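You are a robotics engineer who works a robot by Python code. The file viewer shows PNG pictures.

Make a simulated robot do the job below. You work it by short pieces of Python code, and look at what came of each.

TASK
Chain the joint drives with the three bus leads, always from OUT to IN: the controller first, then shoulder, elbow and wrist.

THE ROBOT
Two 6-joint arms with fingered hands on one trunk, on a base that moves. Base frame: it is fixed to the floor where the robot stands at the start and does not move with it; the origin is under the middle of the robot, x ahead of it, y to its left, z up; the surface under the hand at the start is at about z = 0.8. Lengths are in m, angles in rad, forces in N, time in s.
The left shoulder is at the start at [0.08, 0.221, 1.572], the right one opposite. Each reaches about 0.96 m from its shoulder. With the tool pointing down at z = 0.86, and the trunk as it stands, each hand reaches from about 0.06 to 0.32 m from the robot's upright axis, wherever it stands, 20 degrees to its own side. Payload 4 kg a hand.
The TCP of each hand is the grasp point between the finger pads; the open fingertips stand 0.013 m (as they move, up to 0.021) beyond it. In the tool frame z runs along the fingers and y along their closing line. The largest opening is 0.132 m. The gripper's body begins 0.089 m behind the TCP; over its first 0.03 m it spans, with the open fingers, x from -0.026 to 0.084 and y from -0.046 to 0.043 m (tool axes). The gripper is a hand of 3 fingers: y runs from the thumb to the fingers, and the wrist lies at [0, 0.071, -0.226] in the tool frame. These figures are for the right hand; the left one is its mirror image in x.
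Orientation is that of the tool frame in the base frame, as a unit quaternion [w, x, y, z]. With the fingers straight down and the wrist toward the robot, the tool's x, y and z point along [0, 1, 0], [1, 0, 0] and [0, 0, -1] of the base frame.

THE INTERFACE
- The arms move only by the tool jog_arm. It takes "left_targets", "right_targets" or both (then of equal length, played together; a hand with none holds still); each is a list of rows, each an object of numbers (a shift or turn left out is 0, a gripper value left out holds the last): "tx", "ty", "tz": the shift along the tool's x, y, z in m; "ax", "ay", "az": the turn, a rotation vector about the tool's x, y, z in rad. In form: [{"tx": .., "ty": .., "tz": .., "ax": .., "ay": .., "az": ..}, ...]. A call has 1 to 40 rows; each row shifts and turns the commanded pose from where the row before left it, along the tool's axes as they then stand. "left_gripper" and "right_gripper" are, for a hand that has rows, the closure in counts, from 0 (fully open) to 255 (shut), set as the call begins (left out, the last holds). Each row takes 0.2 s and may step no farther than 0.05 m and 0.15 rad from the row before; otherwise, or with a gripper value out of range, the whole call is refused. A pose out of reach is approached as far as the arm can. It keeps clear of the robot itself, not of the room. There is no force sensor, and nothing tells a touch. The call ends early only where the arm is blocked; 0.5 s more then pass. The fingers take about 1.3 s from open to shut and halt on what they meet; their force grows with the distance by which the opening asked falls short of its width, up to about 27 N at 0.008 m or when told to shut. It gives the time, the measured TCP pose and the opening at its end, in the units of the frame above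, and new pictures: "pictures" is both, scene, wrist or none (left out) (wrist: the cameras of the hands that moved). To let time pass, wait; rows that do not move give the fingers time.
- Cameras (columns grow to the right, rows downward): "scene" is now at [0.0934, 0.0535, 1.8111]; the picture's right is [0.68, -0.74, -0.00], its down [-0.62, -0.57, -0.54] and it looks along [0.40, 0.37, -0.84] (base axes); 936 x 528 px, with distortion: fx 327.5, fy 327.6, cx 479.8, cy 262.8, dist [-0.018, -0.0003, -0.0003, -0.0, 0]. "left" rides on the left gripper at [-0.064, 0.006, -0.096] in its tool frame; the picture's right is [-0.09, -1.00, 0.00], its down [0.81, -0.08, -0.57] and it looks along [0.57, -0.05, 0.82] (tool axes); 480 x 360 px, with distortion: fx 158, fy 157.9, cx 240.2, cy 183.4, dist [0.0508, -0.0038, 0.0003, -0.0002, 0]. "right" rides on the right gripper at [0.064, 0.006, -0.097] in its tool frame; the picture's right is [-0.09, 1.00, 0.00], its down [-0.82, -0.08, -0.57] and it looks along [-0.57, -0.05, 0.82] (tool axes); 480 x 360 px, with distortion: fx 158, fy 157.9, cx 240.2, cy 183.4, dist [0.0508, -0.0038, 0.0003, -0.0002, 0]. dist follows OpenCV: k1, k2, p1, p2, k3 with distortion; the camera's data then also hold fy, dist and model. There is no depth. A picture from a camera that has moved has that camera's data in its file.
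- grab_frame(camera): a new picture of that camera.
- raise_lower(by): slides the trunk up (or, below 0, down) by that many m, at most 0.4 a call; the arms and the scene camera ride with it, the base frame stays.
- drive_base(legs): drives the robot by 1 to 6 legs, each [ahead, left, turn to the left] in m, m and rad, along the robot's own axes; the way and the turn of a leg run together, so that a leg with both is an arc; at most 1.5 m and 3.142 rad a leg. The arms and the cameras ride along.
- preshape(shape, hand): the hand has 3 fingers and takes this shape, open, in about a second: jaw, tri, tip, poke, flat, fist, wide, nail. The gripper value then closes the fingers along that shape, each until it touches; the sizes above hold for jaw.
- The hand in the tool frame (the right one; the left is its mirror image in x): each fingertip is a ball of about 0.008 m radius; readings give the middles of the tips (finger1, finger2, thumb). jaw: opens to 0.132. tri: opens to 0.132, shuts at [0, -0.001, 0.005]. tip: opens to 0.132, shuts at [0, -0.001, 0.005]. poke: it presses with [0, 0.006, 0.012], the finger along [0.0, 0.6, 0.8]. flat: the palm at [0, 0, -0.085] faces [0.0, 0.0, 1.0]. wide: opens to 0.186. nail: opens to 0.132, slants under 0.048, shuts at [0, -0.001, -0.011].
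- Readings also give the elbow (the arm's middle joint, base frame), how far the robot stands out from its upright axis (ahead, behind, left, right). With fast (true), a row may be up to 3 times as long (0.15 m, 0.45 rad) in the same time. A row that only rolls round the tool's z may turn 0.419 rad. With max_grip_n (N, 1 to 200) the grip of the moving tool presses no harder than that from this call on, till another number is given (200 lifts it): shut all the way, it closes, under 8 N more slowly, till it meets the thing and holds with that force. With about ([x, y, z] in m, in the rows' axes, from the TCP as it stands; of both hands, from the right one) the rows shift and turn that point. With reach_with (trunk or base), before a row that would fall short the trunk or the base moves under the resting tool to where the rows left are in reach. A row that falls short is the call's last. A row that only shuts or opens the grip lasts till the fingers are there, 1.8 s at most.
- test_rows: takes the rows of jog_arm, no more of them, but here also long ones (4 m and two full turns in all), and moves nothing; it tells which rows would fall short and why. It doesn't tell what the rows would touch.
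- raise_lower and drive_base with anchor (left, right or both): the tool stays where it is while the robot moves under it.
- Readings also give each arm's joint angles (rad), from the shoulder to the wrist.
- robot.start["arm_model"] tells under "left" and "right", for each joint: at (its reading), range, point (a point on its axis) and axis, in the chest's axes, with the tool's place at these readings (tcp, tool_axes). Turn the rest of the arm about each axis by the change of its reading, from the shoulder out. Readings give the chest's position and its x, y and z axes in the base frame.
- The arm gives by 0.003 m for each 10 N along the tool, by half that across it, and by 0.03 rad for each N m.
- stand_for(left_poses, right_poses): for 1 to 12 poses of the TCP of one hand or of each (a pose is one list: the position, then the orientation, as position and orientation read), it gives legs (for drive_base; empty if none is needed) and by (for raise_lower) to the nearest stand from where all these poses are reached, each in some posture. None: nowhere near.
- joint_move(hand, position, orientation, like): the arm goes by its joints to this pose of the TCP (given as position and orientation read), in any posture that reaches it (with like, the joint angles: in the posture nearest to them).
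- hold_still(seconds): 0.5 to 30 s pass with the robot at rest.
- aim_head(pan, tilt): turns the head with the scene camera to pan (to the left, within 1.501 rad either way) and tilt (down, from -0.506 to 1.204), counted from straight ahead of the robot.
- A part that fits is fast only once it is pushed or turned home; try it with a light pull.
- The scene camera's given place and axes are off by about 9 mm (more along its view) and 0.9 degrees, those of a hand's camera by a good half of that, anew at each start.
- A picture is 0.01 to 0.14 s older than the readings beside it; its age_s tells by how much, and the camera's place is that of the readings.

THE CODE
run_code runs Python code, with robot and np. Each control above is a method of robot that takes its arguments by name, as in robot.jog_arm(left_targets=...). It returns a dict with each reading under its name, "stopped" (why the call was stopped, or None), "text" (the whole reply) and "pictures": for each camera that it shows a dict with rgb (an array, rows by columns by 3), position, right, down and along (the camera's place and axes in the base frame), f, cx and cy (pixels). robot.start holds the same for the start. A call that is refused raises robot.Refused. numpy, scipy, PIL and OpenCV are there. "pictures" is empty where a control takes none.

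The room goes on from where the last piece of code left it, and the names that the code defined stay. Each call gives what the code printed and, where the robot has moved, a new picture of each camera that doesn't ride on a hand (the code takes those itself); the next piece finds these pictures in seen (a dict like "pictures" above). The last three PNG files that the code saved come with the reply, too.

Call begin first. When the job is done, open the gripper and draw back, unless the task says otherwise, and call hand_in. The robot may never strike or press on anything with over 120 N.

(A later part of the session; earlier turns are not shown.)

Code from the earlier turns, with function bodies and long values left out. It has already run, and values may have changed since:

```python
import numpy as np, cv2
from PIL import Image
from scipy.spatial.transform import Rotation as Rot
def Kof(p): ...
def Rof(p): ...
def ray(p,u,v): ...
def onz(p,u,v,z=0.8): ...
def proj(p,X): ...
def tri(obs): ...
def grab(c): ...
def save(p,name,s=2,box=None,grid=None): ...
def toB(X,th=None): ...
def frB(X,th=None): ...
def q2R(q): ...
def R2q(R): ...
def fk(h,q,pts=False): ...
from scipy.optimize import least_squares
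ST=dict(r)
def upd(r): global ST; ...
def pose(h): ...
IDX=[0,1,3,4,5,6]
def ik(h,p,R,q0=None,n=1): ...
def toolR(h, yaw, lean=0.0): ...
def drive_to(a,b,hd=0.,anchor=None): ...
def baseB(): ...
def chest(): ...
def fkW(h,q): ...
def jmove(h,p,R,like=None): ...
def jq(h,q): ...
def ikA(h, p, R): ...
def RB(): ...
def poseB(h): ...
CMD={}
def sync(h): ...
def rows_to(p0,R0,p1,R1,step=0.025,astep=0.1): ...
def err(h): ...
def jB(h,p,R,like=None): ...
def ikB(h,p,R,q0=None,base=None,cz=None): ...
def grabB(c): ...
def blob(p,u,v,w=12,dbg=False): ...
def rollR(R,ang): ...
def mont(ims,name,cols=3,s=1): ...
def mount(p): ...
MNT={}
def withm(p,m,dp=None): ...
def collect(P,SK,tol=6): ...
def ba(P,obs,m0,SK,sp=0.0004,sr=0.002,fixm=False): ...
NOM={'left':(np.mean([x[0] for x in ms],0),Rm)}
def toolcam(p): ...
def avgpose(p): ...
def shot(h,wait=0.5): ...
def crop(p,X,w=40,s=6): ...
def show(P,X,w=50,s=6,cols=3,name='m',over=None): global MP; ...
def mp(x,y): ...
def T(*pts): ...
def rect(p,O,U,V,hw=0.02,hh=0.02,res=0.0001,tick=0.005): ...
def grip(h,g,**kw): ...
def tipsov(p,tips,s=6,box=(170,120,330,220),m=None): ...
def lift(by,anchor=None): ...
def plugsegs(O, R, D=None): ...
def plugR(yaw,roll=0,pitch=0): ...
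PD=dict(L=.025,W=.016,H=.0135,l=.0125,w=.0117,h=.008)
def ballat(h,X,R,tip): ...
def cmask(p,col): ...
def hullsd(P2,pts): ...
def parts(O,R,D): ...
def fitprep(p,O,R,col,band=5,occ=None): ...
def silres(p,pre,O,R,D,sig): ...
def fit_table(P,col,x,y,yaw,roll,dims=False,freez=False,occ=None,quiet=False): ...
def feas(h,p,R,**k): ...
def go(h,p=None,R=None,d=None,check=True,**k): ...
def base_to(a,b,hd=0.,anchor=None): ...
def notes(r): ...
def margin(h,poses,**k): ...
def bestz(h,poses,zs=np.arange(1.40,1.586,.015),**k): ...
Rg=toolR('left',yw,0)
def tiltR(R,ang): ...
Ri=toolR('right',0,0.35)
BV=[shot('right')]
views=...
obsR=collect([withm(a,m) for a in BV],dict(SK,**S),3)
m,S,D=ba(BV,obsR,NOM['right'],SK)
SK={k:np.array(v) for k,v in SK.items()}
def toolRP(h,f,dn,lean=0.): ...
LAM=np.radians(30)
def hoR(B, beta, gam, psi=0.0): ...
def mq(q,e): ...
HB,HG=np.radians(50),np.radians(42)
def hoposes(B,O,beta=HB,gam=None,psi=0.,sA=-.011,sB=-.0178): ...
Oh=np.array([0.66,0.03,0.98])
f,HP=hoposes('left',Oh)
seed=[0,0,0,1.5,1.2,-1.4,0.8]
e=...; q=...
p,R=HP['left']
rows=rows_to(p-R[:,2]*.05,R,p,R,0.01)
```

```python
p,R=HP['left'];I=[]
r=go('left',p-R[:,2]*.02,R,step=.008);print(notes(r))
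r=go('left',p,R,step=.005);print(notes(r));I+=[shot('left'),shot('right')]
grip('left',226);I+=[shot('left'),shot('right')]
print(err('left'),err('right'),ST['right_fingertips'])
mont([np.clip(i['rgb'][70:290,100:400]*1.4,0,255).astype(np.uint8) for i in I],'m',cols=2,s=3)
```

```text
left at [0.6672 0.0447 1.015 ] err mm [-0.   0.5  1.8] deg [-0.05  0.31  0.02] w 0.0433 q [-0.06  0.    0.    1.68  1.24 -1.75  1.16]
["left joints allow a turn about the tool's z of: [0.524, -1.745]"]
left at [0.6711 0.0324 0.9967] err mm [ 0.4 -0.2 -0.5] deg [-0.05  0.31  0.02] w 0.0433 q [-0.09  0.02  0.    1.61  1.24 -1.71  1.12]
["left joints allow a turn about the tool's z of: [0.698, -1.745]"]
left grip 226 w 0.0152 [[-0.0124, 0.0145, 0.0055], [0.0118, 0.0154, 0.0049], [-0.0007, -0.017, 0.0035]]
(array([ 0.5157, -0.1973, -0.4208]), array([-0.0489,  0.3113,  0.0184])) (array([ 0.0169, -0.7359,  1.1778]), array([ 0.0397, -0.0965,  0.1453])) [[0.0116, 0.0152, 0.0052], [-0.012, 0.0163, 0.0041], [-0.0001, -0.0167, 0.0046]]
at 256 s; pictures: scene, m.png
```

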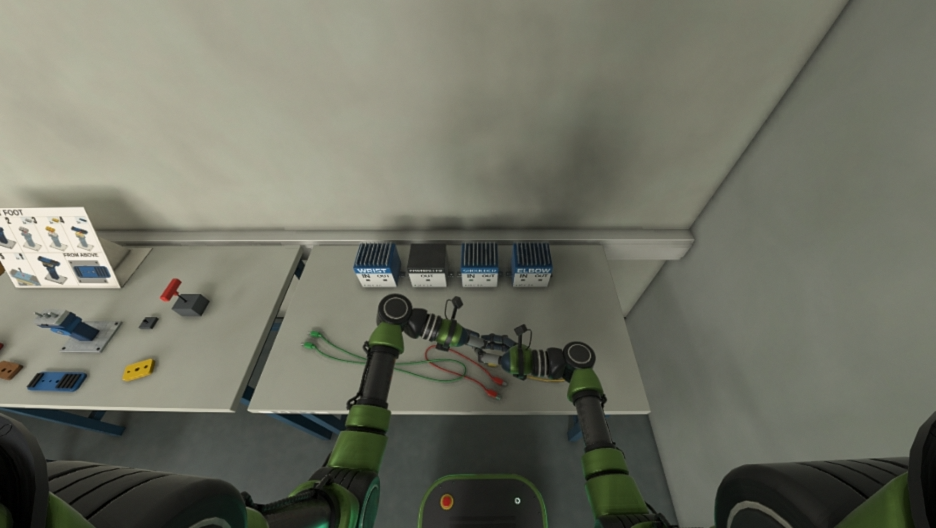

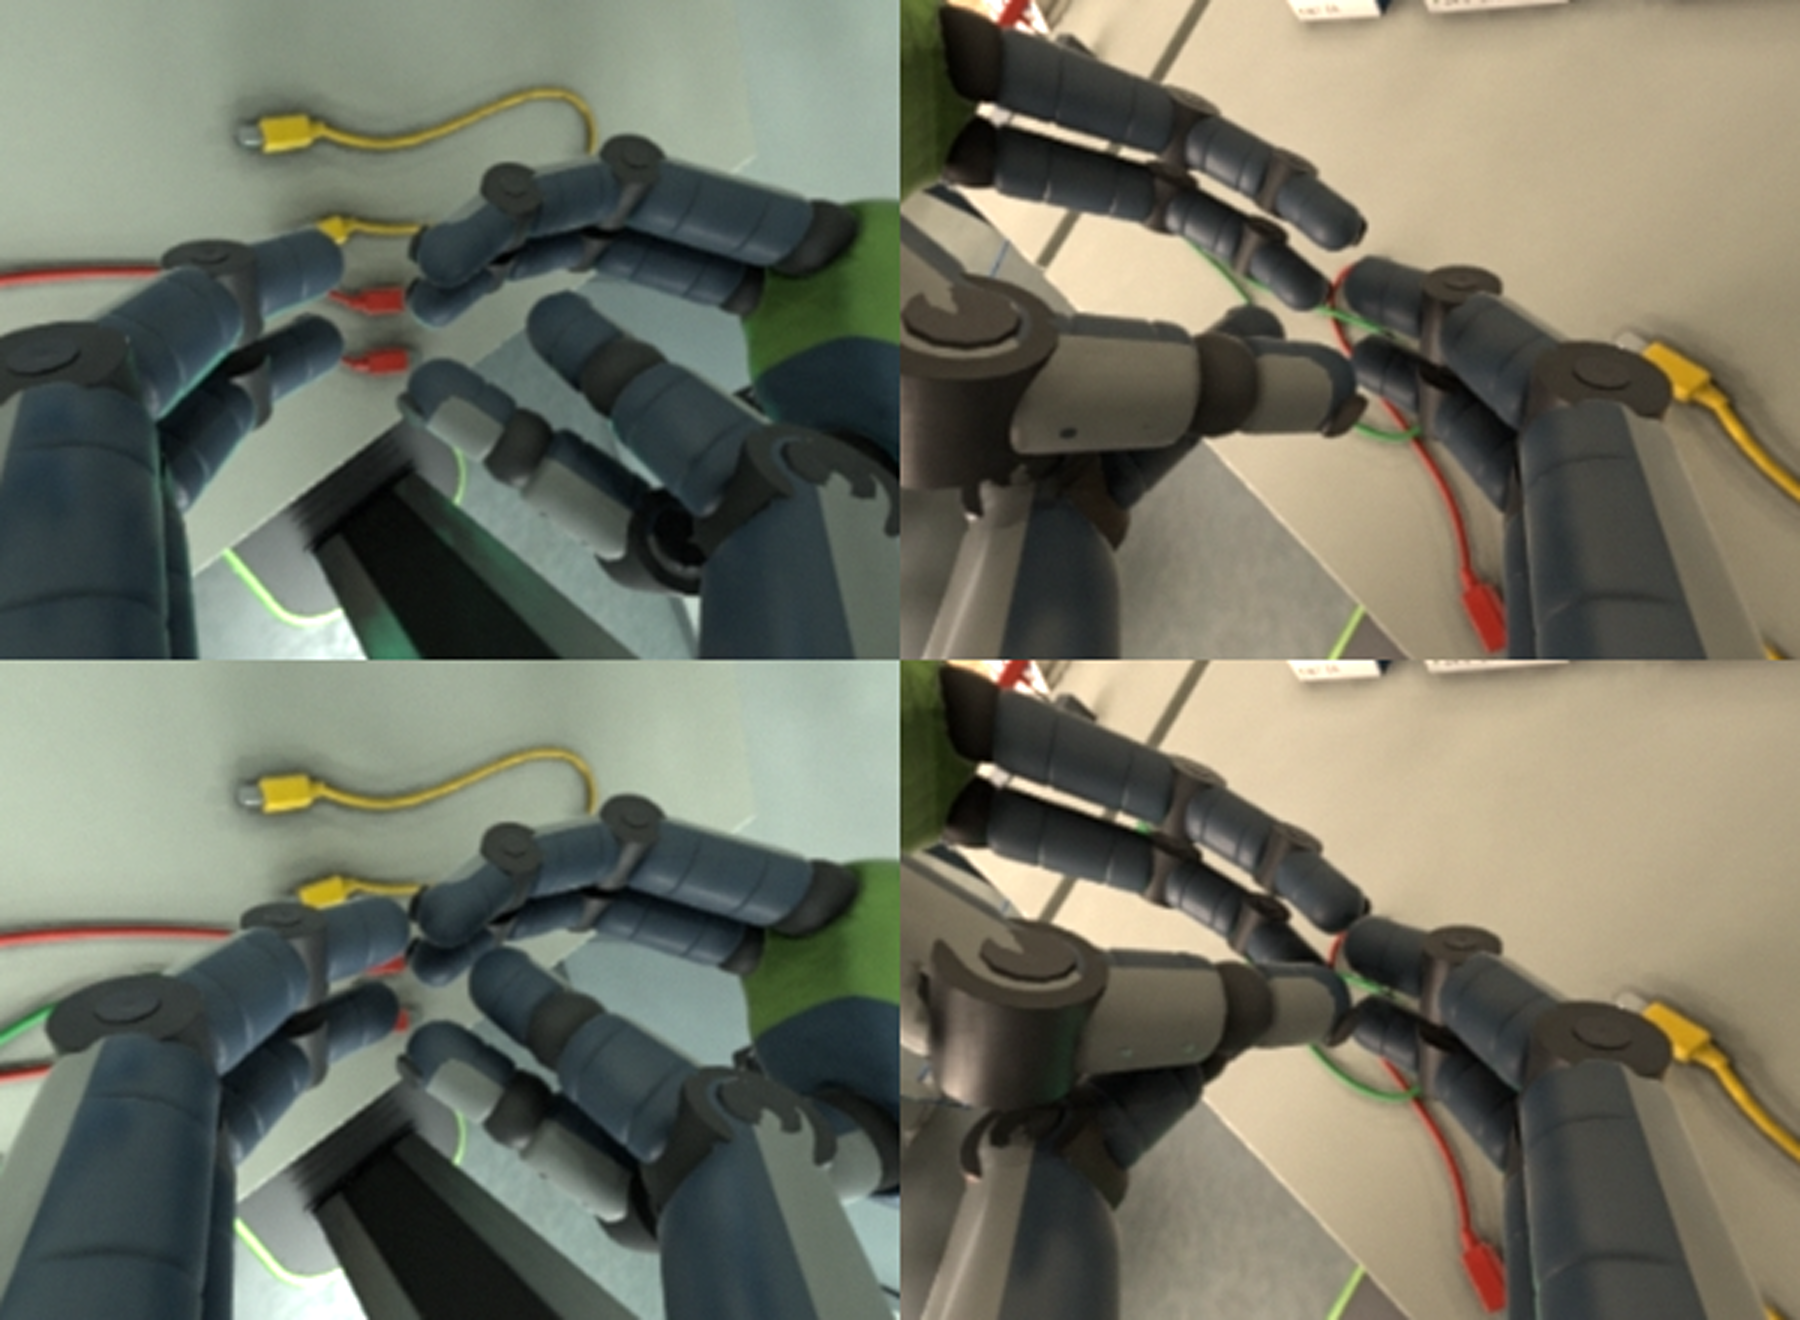

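```python
grip('left',170)
p,R=HP['left'];go('left',p-R[:,2]*.03,R,step=.01);go('left',p-R[:,2]*.08,R);go('left',d=[0,0.14,0])
grip('right',150)
S=grabB('scene');Xr=onz(S,497,381,0.808);print(Xr,onz(S,492,393,0.808))
Rg=toolR('right',-2.0,0)
print(bestz('right',[(np.array([.635,-.02,.815]),Rg),(np.array([.635,-.02,.88]),Rg)],zs=np.arange(1.5,1.586,.02),seed=[-.4,.4,0,.9,.3,-1.8,.7]))
```

```text
left grip 170 w 0.0436 [[-0.0125, 0.0291, 0.0053], [0.0127, 0.0298, 0.0043], [-0.0008, -0.0311, 0.0041]]
left at [0.6648 0.0501 1.0215] err mm [-0.8  0.1  0.4] deg [-0.05  0.31  0.02] w 0.0439 q [-0.04 -0.    0.    1.7   1.25 -1.77  1.17]
left at [0.6569 0.0793 1.0612] err mm [0.  0.3 0.2] deg [-0.05  0.31  0.02] w 0.0439 q [ 0.04 -0.02  0.    1.84  1.29 -1.88  1.27]
Traceback (most recent call last):
  File "code42", line 3, in <module>
    p,R=HP['left'];go('left',p-R[:,2]*.03,R,step=.01);go('left',p-R[:,2]*.08,R);go('left',d=[0,0.14,0])
                                                                                ~~^^^^^^^^^^^^^^^^^^^^^
  File "code30", line 14, in go
    if not ok: raise RuntimeError(f'infeasible at {i}/{n} {q}')
               ^^^^^^^^^^^^^^^^^^^^^^^^^^^^^^^^^^^^^^^^^^^^^^^^
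RuntimeError: infeasible at 1/2 [ 0.2034 -0.0006  0.      1.8032  1.2975 -2.0071  1.2027]
at 259 s; pictures: scene
```

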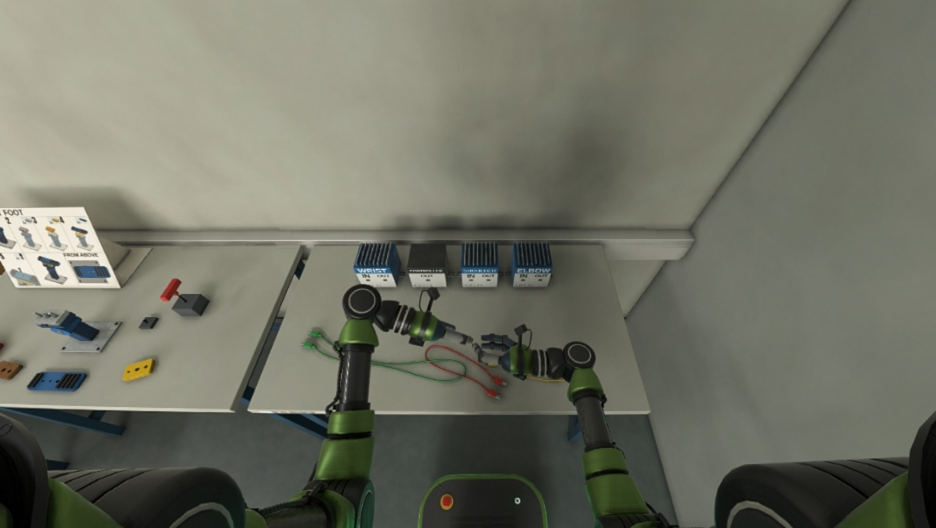

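```python
def fkB(h,q):
    p,R=fkW(h,q);return RB().T@p,RB().T@R
def goj(h,p=None,R=None,q=None,seed=None,zmin=0.83,dry=False,dq=0.09,**kw):
    if h not in CMD: sync(h)
    q0=np.array(ST[h+'_joint angles']);pc,Rc=CMD[h]
    if q is None:
        ok,q=feas(h,p,R,q0=seed if seed is not None else q0)
        if not ok: raise RuntimeError(f'infeasible {q}')
    else: q=np.array(q,float);p,R=fkB(h,q)
    pa,Ra=fkB(h,q0);dp=pc-pa;dR=Rot.from_matrix(Rc@Ra.T).as_rotvec()
    n=int(max(2,np.ceil(np.abs(q-q0).max()/dq),np.ceil(np.linalg.norm(p-pc)/.03)))
    W=[(pc,Rc)]
    for i in range(1,n+1):
        u=i/n;pp,RR=fkB(h,q0+(q-q0)*u);W.append((pp+dp*(1-u),Rot.from_rotvec(dR*(1-u)).as_matrix()@RR))
    W[-1]=(np.array(p,float),R);PP=np.array([w[0] for w in W])
    if dry or PP[:,2].min()<zmin:
        print('path',PP[::max(1,n//6)].round(3).tolist(),'q',q.round(2))
        if dry: return
        raise RuntimeError('too low')
    rows=[]
    for a,b in zip(W[:-1],W[1:]): rows+=rows_to(*a,*b,.045,.14)
    for i in range(0,len(rows),40):
        r=upd(robot.jog_arm(**{h+'_targets':rows[i:i+40]},**kw))
        if r.get('stopped') or 'out of reach' in r['text']: print(notes(r));break
    CMD[h]=W[-1];e=err(h)
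    print(h,'at',poseB(h)[0],'err',e[0].round(1),e[1].round(2),'w',ST[h+'_grip_width'],'q',np.round(ST[h+'_joint angles'],2))
    if np.linalg.norm(e[0])>8 or np.linalg.norm(e[1])>3: sync(h);raise RuntimeError('fell short')
    return r
qWait=[0.40,-0.05,0,1.95,1.25,-1.75,1.2]
goj('left',q=qWait)
grip('right',150)
S=grabB('scene');Xr=onz(S,497,381,0.808);print(Xr,onz(S,492,393,0.808))
Rg=toolR('right',-2.0,0)
print(bestz('right',[(np.array([.635,-.02,.815]),Rg),(np.array([.635,-.02,.88]),Rg)],zs=np.arange(1.5,1.586,.02),seed=[-.4,.4,0,.9,.3,-1.8,.7]))
goj('right',[.635,-.02,.86],Rg,seed=[-.4,.4,0,.9,.3,-1.8,.7],dry=True)
```

```text
left at [0.7152 0.2374 1.0946] err [-1.   1.8 -1.6] [0.13 0.12 0.05] w 0.0441 q [ 0.41 -0.06  0.    1.97  1.25 -1.76  1.21]
right grip 150 w 0.0534 [[0.0114, 0.0344, 0.0056], [-0.0118, 0.035, 0.0062], [0.0007, -0.0373, 0.0052]]
[ 0.6426 -0.0227  0.808 ] [ 0.608  -0.0069  0.808 ]
(np.float64(1.58), np.float64(0.15206260091925117))
path [[0.664, 0.025, 0.991], [0.651, 0.038, 0.955], [0.64, 0.04, 0.922], [0.632, 0.034, 0.894], [0.627, 0.02, 0.874], [0.628, 0.002, 0.862], [0.635, -0.02, 0.86]] q [-0.33  0.21  0.    1.19  0.48 -1.91  0.79]
at 262 s; pictures: scene
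```

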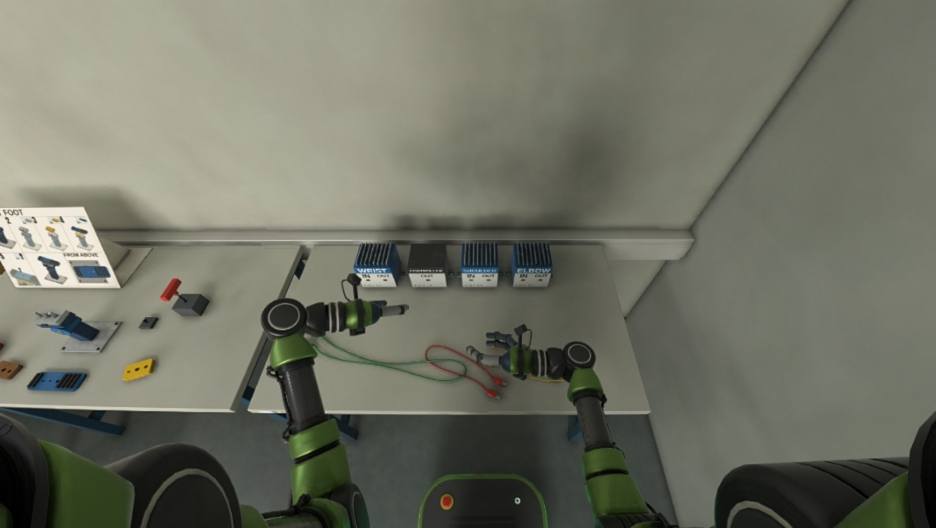

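```python
lift(0.02)
goj('right',[.635,-.02,.86],Rg,seed=[-.4,.4,0,.9,.3,-1.8,.7])
P=[shot('right')];save(P[0],'r',grid=20)
Image.fromarray((cmask(P[0],'r')*255).astype(np.uint8)).save('mask.png')
```

```text
chest z 1.5591 left [0.7129 0.2374 1.1151] right [0.6645 0.0247 1.0126]
right at [ 0.6345 -0.019   0.8606] err [-0.5  1.   0.6] [-0.17 -0.19  0.07] w 0.0536 q [-0.33  0.21  0.    1.14  0.48 -1.86  0.77]
at 267 s; pictures: scene, r.png, mask.png
```

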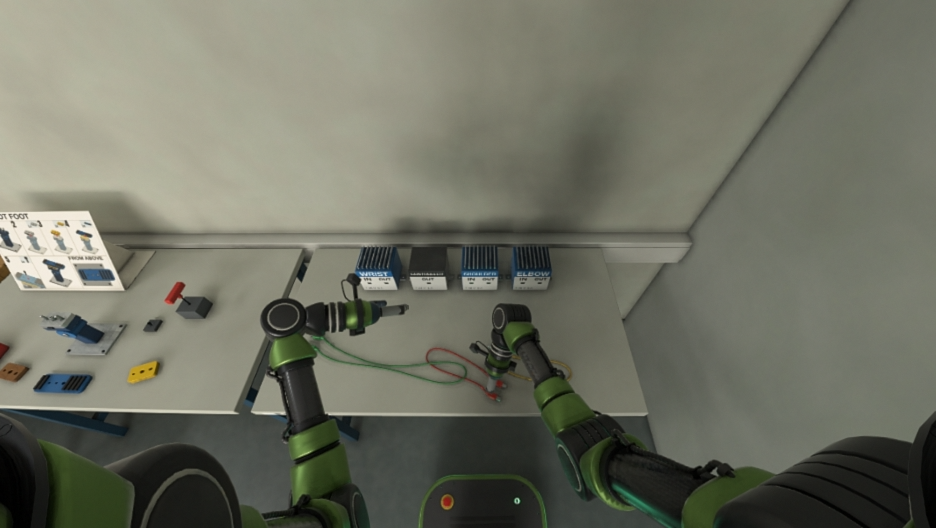

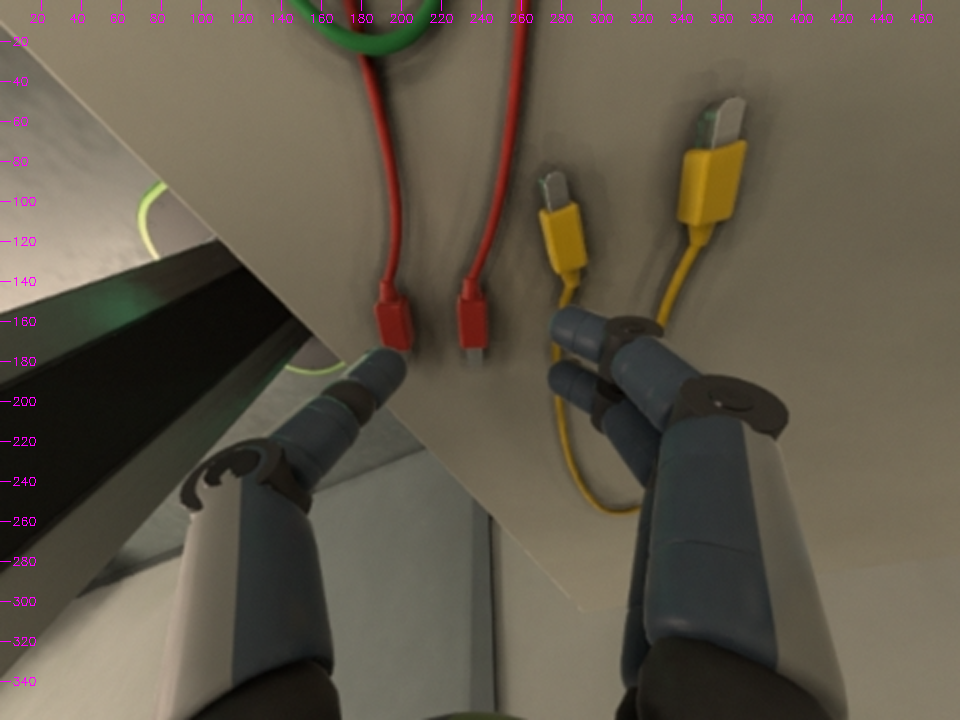

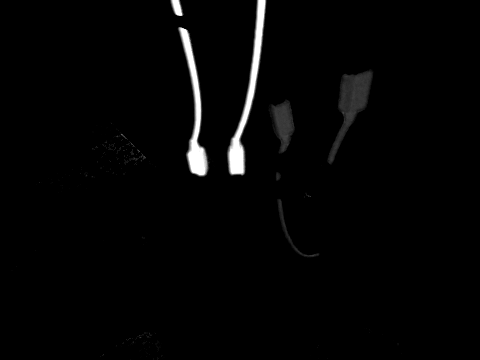

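```python
PX=Rot.from_rotvec([-0.033,0,0]).as_matrix()
def guess(p,front,rear,z=0.8145):
    a=onz(p,*front,z);b=onz(p,*rear,z);d=a-b;return a[0],a[1],np.arctan2(d[1],d[0])
def pickpose(h,O,yw,sA=-.0115,z=0.8155,side=0.):
    Rp=toolR(h,yw,0);f=np.array([np.cos(yw),np.sin(yw),0]);p=O+sA*f+Rp[:,1]*(side+.0005);p[2]=z;return p,Rp@PX
O,R,yw,c=fit_table(P,'r',*guess(P[0],(236,174),(236,150)),np.pi/2)
grip('right',208)
p,Rg=pickpose('right',O,yw,side=.001)
go('right',p+[0,0,.02],Rg)
P.append(shot('right'))
fit_table(P[1:],'r',O[0],O[1],yw,np.pi/2)
O,R,yw,c=fit_table(P,'r',O[0],O[1],yw,np.pi/2)
show(P,O-R[:,0]*.012,w=50,s=7,over=plugsegs(O,R))
```

```text
O [ 0.6243 -0.0348  0.8075] yaw -2.063 roll 1.571 pitch 0.000 rms 0.127 
right grip 208 w 0.0224 [[0.0126, 0.0203, 0.0061], [-0.0117, 0.0202, 0.0052], [0.0002, -0.0204, 0.0042]]
right at [ 0.6304 -0.0261  0.8347] err mm [-0.7 -0.8 -0.8] deg [-0.17 -0.08 -0.06] w 0.0255 q [-0.33  0.19  0.    1.09  0.47 -1.75  0.79]
O [ 0.6252 -0.0357  0.8075] yaw -2.032 roll 1.571 pitch 0.000 rms 0.155 
O [ 0.6249 -0.0354  0.8075] yaw -2.040 roll 1.571 pitch 0.000 rms 0.158
at 270 s; pictures: scene, m.png
```

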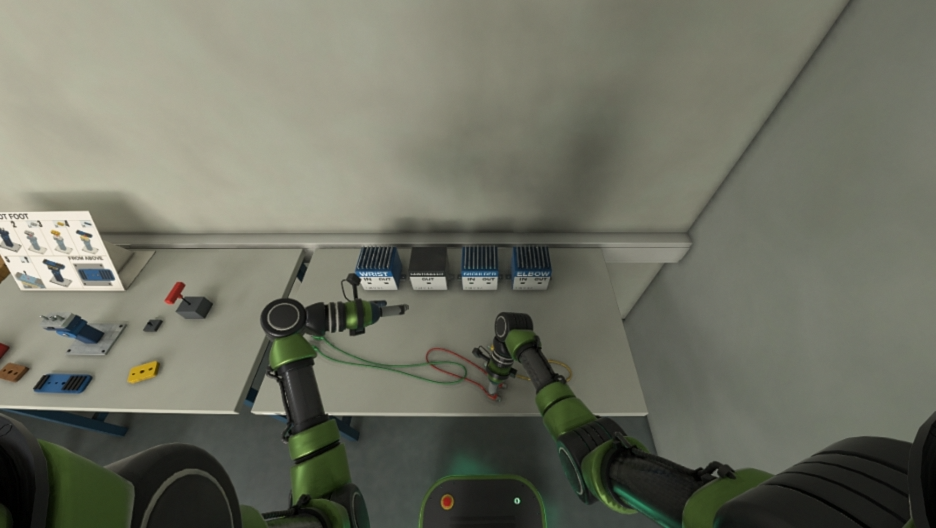

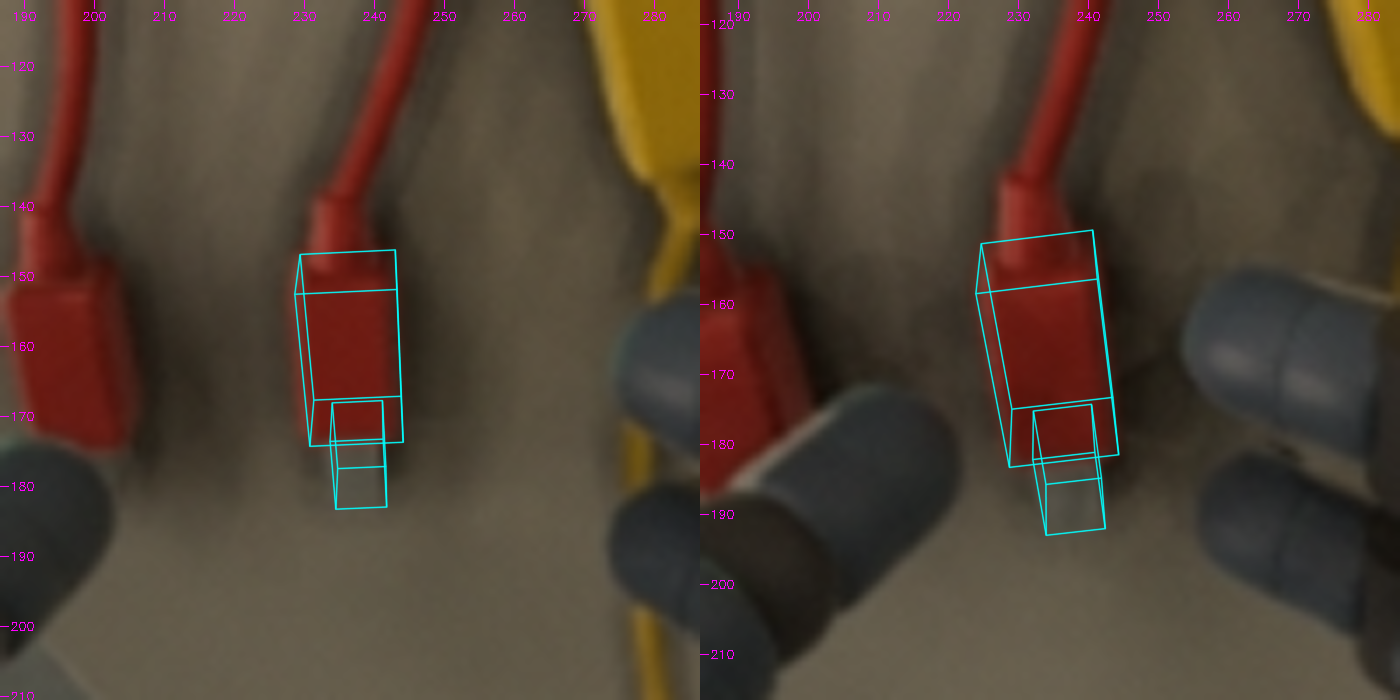

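```python
p,Rg=pickpose('right',O,yw,side=.001,z=0.8152)
go('right',p+[0,0,.012],Rg)
go('right',p,step=.004);P=[shot('right')]
grip('right',255,max_grip_n=12);P.append(shot('right'))
go('right',d=[0,0,.02],step=.007);P.append(shot('right'))
print(ST['right_fingertips'],ST['right_grip_width'])
mont([cv2.resize(np.clip(i['rgb'][120:230,180:290]*1.5,0,255).astype(np.uint8),None,fx=5,fy=5,interpolation=cv2.INTER_CUBIC) for i in P],'m')
```

```text
right at [ 0.6318 -0.028   0.8267] err mm [ 0.3 -2.2 -0.5] deg [-0.23  0.04  0.18] w 0.0255 q [-0.33  0.22  0.    1.03  0.46 -1.73  0.75]
right at [ 0.6313 -0.0265  0.8158] err mm [-0.2 -0.7  0.6] deg [-0.23  0.04  0.18] w 0.0255 q [-0.33  0.23  0.    0.97  0.45 -1.7   0.73]
right grip 255 w 0.0112 [[0.0122, 0.0138, 0.0048], [-0.0118, 0.0142, 0.0043], [0.0005, -0.0112, 0.0032]]
right at [ 0.6312 -0.0268  0.836 ] err mm [-0.3 -1.   0.8] deg [-0.23  0.04  0.18] w 0.0116 q [-0.33  0.2   0.    1.08  0.46 -1.76  0.77]
[[0.0122, 0.0138, 0.0048], [-0.0118, 0.0142, 0.0043], [0.0005, -0.0112, 0.0032]] 0.0116
at 277 s; pictures: scene, m.png
```

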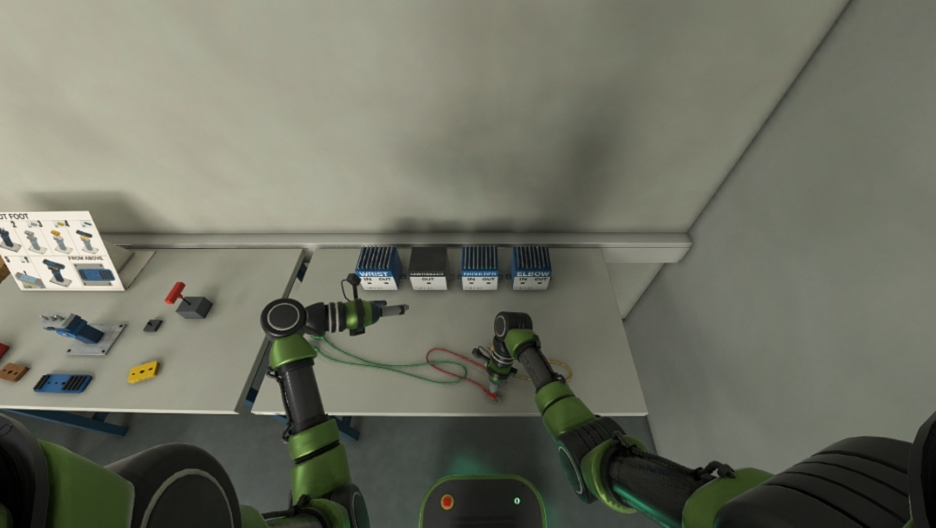

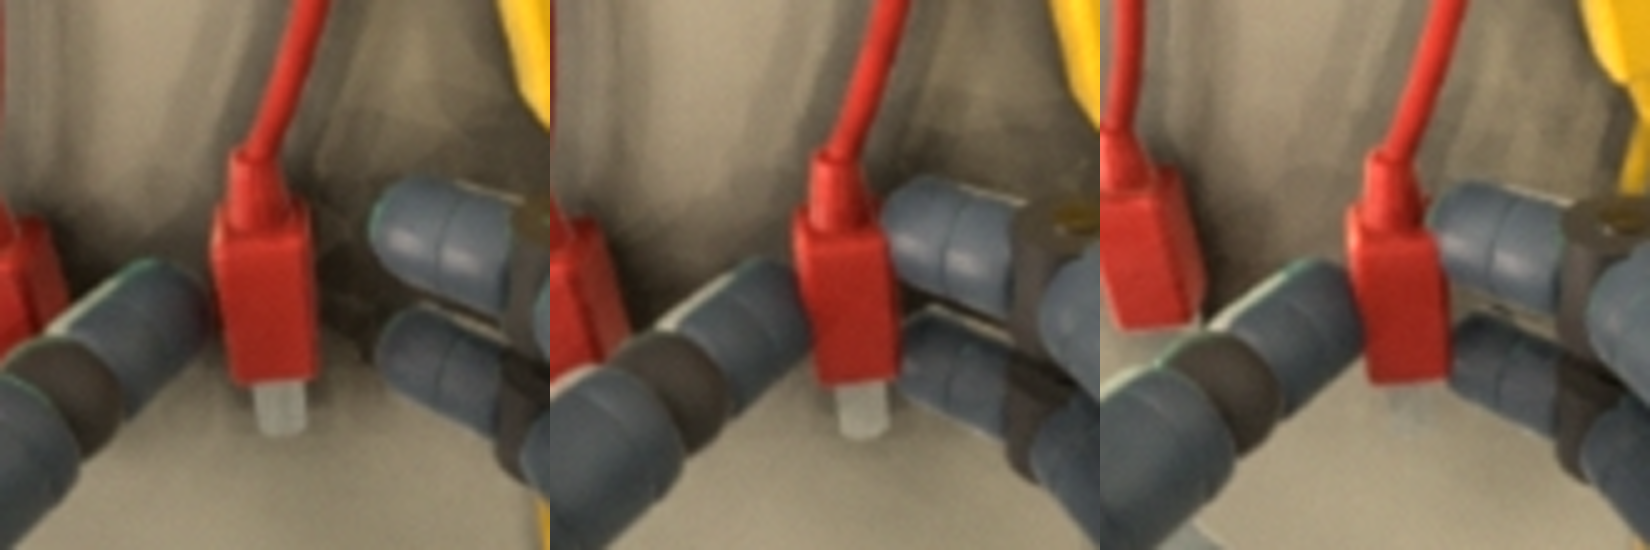

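```python
go('right',d=[0,0,.025])
Oh=np.array([0.66,0.03,0.97]);f,HP=hoposes('left',Oh)
goj('right',*HP['right'],seed=seed)
p,R=HP['left']
goj('left',p-R[:,2]*.06,R,seed=seed)
P=[shot('left',1.0),shot('right',0)]
mont(P,'m',cols=2,s=2)
```

```text
right at [ 0.6311 -0.0253  0.8603] err mm [-0.4  0.5  0.1] deg [-0.23  0.04  0.18] w 0.0115 q [-0.33  0.17  0.    1.19  0.47 -1.84  0.81]
right at [0.6624 0.0254 0.9805] err [-1.3  0.2 -0.7] [-0.03  0.2   0.17] w 0.0108 q [-0.   -0.12  0.    1.39  1.56 -1.54  0.4 ]
left at [0.6644 0.0677 1.0382] err [4.1 0.4 3.2] [-0.32  0.05  0.07] w 0.0441 q [ 0.   -0.01  0.    1.7   1.25 -1.81  1.15]
at 284 s; pictures: scene, m.png
```

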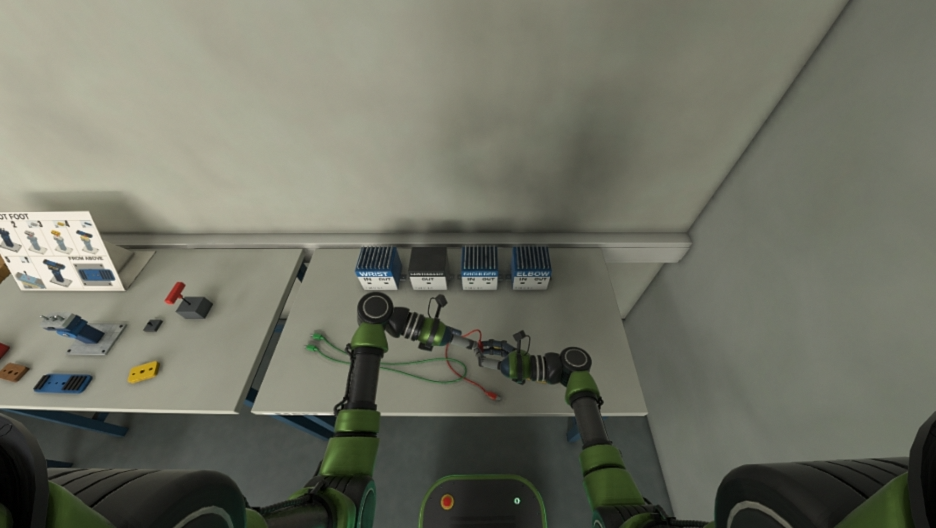

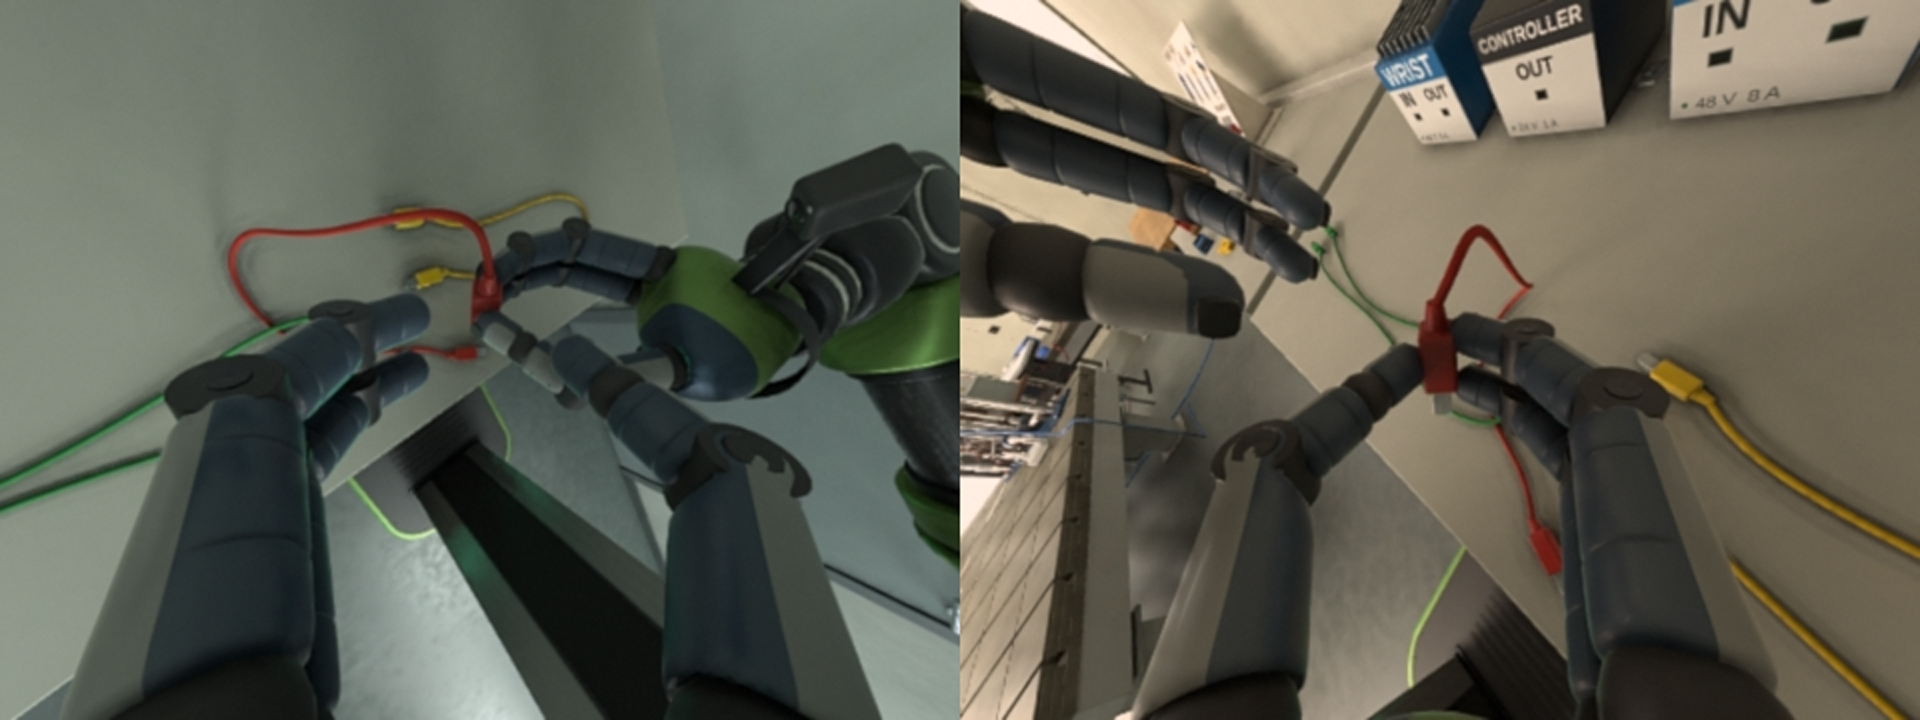

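```python
SPH=np.array([[x,y,z] for x in(-1,-.4,.4,1) for y in(-1,-.4,.4,1) for z in(-1,-.4,.4,1)],float);SPH/=np.linalg.norm(SPH,axis=1)[:,None]
def fingerhulls(hands=('left','right'),pic=None):
    out=[]
    for h in hands:
        t,R=pic['tool'] if (pic is not None and pic['name']==h) else poseB(h)
        for c in np.array(ST[h+'_fingertips']):
            s=np.sign(c[1]);k=c+np.array([0,s*.028,-.030])
            out.append(t+np.vstack([c+SPH*.009,k+SPH*.012])@R.T)
    return out
_shot=shot
def shot(h,wait=0.5):
    p=_shot(h,wait);p['occ']=fingerhulls(pic=p);p['other']=poseB('left' if h=='right' else 'right');return p
def fit6(P,col,O,R,sp=.003,sr=.12,quiet=False,bands=((7,1.5),(4,.7),(3,.5))):
    O0,R0=O.copy(),R.copy();x=np.zeros(6);sc=np.array([.001]*3+[.03]*3)
    def un(x):
        d=x*sc;Rn=R0@Rot.from_rotvec(d[3:]).as_matrix();c=O0-R0[:,0]*.015+R0@d[:3];return c+Rn[:,0]*.015,Rn
    for band,sig in bands:
        O,R=un(x);pre=[fitprep(p,O,R,col,band) for p in P];oc=[]
        for p,q in zip(P,pre):
            m=np.zeros(len(q[0]),bool)
            for hl in p['occ']:
                if ((hl-p['position'])@p['along']).min()>0.015: m|=hullsd(proj(p,hl),q[0])>-1
            oc.append(m)
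        def f(x):
            O,R=un(x);r=[]
            for p,q,m in zip(P,pre,oc):
                e=silres(p,q,O,R,PD,sig);e[m]=np.minimum(e[m],0);r.append(e)
            return np.concatenate(r+[x*sc/np.array([sp]*3+[sr]*3)*.3])
        s=least_squares(f,x,loss='soft_l1',f_scale=.3,max_nfev=30);x=s.x
    O,R=un(x);sdv=np.sqrt(np.diag(np.linalg.inv(s.jac.T@s.jac)))*.3*sc
    if not quiet: print('fit6 d(f,w,t) mm',(x*sc)[:3].round(4)*1000,'rot deg',np.degrees((x*sc)[3:]).round(1),'sd',(sdv[:3]*1000).round(2),np.degrees(sdv[3:]).round(1),'rms %.3f'%np.sqrt(np.mean(s.fun**2)))
    return O,R
def plugInA(h,tool,sA=-.0115):
    t,Rt=tool;Rp=Rt@PX.T;f=Rp[:,0]*(1 if h=='left' else -1);w=Rp[:,2]
    return t-sA*f+w*.008+Rp[:,1]*.001,np.array([f,w,np.cross(f,w)]).T
P=[shot('left',0),shot('right',0)]
Og,Rp=plugInA('right',P[1]['tool'])
O,Rp=fit6(P,'r',Og,Rp)
show(P,O-Rp[:,0]*.012,w=40,s=9,over=plugsegs(O,Rp))
```

```text
fit6 d(f,w,t) mm [-0.6 -1.4  2. ] rot deg [ 3.7 -1.1  4.6] sd [0.17 0.14 0.08] [0.9 0.4 0.7] rms 0.119
at 284 s; pictures: m.png
```

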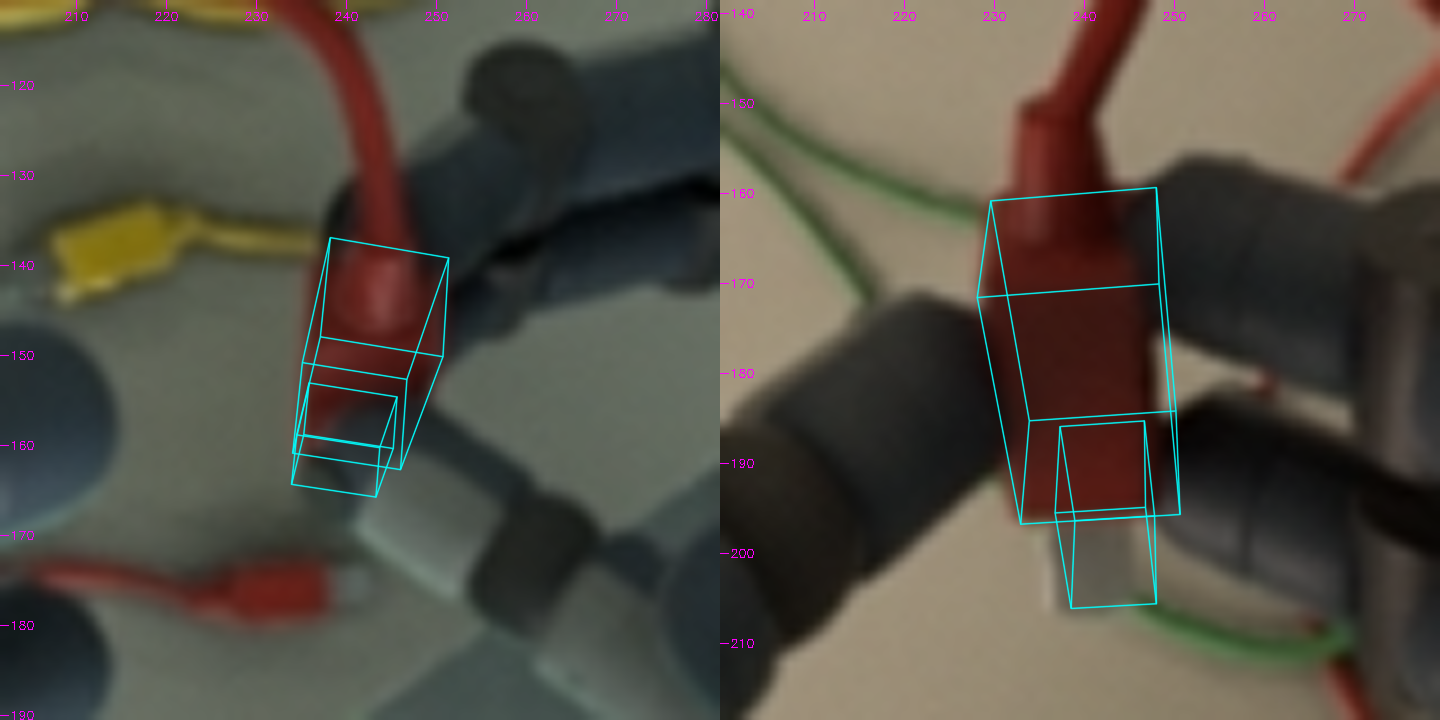

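```python
def fingerballs(pic):
    out=[]
    for h in('left','right'):
        t,R=pic['tool'] if pic['name']==h else pic['other']
        for c in np.array(pic['tips'][h]):
            s=np.sign(c[1])
            for u in np.linspace(0,1,9): out.append(np.r_[t+R@(c+u*np.array([0,s*.028,-.032])),.0083+.003*u**2])
            out.append(np.r_[t+R@(c+[0,s*.002,.007]),.004])
    return np.array(out)
def shot(h,wait=0.5):
    p=_shot(h,wait);p['other']=poseB('left' if h=='right' else 'right');p['tips']={k:ST[k+'_fingertips'] for k in('left','right')};p['balls']=fingerballs(p);return p
def rays(p,pts):
    x=cv2.undistortPoints(pts.reshape(-1,1,2),Kof(p),np.array(p['dist'],float)).reshape(-1,2);d=np.c_[x,np.ones(len(x))]@Rof(p).T;return d/np.linalg.norm(d,axis=1)[:,None]
def occluded(p,pts,O,R):
    d=rays(p,pts);o=p['position'];B=p['balls'];v=B[:,:3]-o;tc=d@v.T;h2=(B[:,3]+.0005)**2-((v**2).sum(1)-tc**2)
    tf=np.where((h2>0)&(tc>0),tc-np.sqrt(np.maximum(h2,0)),9).min(1)
    ol=R.T@(o-O);dl=d@R;tp=np.full(len(d),9.)
    for lo,hi in(([-PD['L'],-.007,-.007],[0,.007,.007]),([-.035,-.004,-.004],[-PD['L'],.004,.004])):
        for inf in(.003,.0015,0.):
            a=(np.array(lo)-inf-ol)/dl;b=(np.array(hi)+inf-ol)/dl;t0=np.minimum(a,b).max(1);t1=np.maximum(a,b).min(1)
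            cand=np.where(t0<t1,t0+inf*1.3,9);cur=cand if inf==.003 else np.where(cand<9,cand,cur)
        tp=np.minimum(tp,cur)
    return (tf<tp+.0005)&(tf<9)
def fit6(P,col,O,R,sp=.003,sr=.12,quiet=False,bands=((6,1.3),(4,.7),(3,.5)),sv=.0006):
    n=len(P);O0,R0=O.copy(),R.copy();x=np.zeros(6+4*n);sc=np.array([.001]*3+[.03]*3+[.001,.001,.001,.3]*n)
    pr=np.r_[np.broadcast_to(sp,3),np.broadcast_to(sr,3),[sv,sv,sv,.3]*n]
    def un(x):
        d=x*sc;Rn=R0@Rot.from_rotvec(d[3:6]).as_matrix();c=O0-R0[:,0]*.015+R0@d[:3];return c+Rn[:,0]*.015,Rn,d[6:].reshape(n,4)
    for band,sig in bands:
        O,R,V=un(x);pre=[fitprep(p,O+v[:3],R,col,band) for p,v in zip(P,V)];oc=[occluded(p,q[0],O+v[:3],R) for p,q,v in zip(P,pre,V)]
        def f(x):
            O,R,V=un(x);r=[]
            for p,(pts,mk),m,v in zip(P,pre,oc,V):
                b,bo=[proj(p,X) for X in parts(O+v[:3],R,PD)];sdv=np.maximum(hullsd(b,pts),hullsd(bo,pts))+v[3]
                e=1/(1+np.exp(-np.clip(sdv/sig,-30,30)))-mk;e[m]=np.minimum(e[m],0);r.append(e)
            return np.concatenate(r+[x*sc/pr*.35])
        s=least_squares(f,x,loss='soft_l1',f_scale=.35,max_nfev=30);x=s.x
    O,R,V=un(x);sdv=np.sqrt(np.diag(np.linalg.inv(s.jac.T@s.jac)))*.35*sc
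    if not quiet: print('fit6 d(f,w,t) mm',((x*sc)[:3]*1000).round(1),'rot deg',np.degrees((x*sc)[3:6]).round(1),'sd',(sdv[:3]*1000).round(1),np.degrees(sdv[3:6]).round(1),'views',(V*[1000,1000,1000,1]).round(1).tolist(),'rms %.3f'%np.sqrt(np.mean(s.fun**2)))
    global FV;FV=V
    return O,R
P=[shot('left',0),shot('right',0)]
Og,Rp0=plugInA('right',P[1]['tool'])
O,Rp=fit6(P,'r',Og,Rp0)
show(P,O-Rp[:,0]*.012,w=40,s=9,over=plugsegs(O,Rp))
print(err('left'),err('right'))
```

```text
fit6 d(f,w,t) mm [-0.3 -1.   1.4] rot deg [ 2.1 -0.1  0.8] sd [0.7 0.6 0.5] [1.2 0.5 1. ] views [[-0.1, -0.0, 0.1, 0.3], [0.1, -0.0, -0.1, -0.5]] rms 0.125
(array([4.1479, 0.3235, 3.5767]), array([-0.2722,  0.1461,  0.0428])) (array([-1.3134, -0.0146, -0.8222]), array([-0.0317,  0.1995,  0.1711]))
at 284 s; pictures: m.png
```

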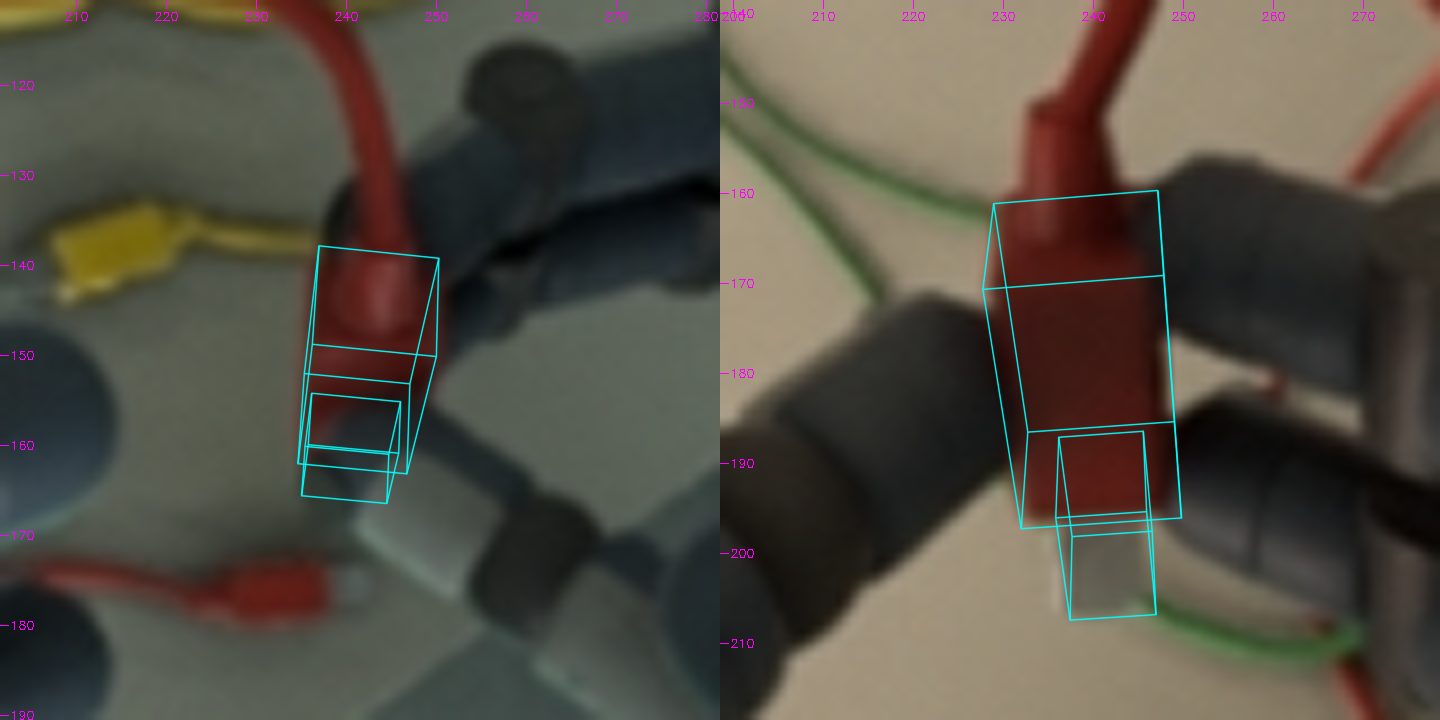

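```python
PD.update(H=.0133,W=.0145)
def resync(p): CMD[p['name']]=(p['tool'][0].copy(),p['tool'][1].copy())
def takepose(h,O,Rp,Rnear,sB=-.0178,lam=LAM):
    f=Rp[:,0];dn=Rp[:,2]*np.sign(Rp[:,2]@Rnear[:,2]);R=toolRP(h,f,dn,lam)
    return O+sB*f-.0047*R[:,2]+R[:,1]*.0003,R@PX
resync(P[0])
pB,RBt=takepose('left',O,Rp,HP['left'][1]);print(pB,HP['left'][0])
go('left',pB-RBt[:,2]*.025,RBt,step=.012)
P2=[shot('left'),shot('right',0)]
O,Rp=fit6(P+P2,'r',O,Rp)
pB,RBt=takepose('left',O,Rp,HP['left'][1]);print(pB)
go('left',pB,RBt,step=.006)
P3=[shot('left'),shot('right',0)]
O2,Rp2=fit6(P3,'r',O,Rp)
t,R=P3[0]['tool'];print('tips in plug frame',((t+np.array(ST['left_fingertips'])@R.T-O2)@Rp2*1000).round(1))
show(P2+P3,O-Rp[:,0]*.012,w=60,s=6,cols=2,over=plugsegs(O,Rp))
```

```text
[0.6713 0.032  0.9851] [0.6707 0.0326 0.9872]
left at [0.6642 0.0446 1.0039] err mm [-2.4 -1.2 -1.4] deg [-0.03 -0.21 -0.14] w 0.0441 q [-0.07 -0.01  0.    1.63  1.2  -1.7   1.08]
fit6 d(f,w,t) mm [ 0.2  0.4 -0.3] rot deg [ 1.7 -0.3 -1.7] sd [0.6 0.6 0.4] [0.7 0.3 0.7] views [[-0.2, -0.5, 0.3, 0.3], [0.4, -0.0, -0.1, -0.3], [-0.9, 0.6, -0.1, 0.3], [0.4, -0.0, -0.1, -0.3]] rms 0.125
[0.6713 0.0326 0.9847]
left at [0.6696 0.0336 0.9839] err mm [-1.7  1.  -0.8] deg [ 0.01 -0.33 -0.3 ] w 0.0441 q [-0.09  0.02  0.    1.52  1.23 -1.67  1.01]
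fit6 d(f,w,t) mm [ 0.2  0.6 -0.8] rot deg [1.7 1.6 2.5] sd [0.8 0.8 0.6] [1.1 0.6 1. ] views [[-0.4, 0.5, 0.2, 0.4], [0.4, -0.3, -0.2, 0.2]] rms 0.188
tips in plug frame [[-26.1  29.5   4.5]
 [ -4.6  28.5  -7.8]
 [-17.7 -31.7   1.7]]
at 288 s; pictures: scene, m.png
```

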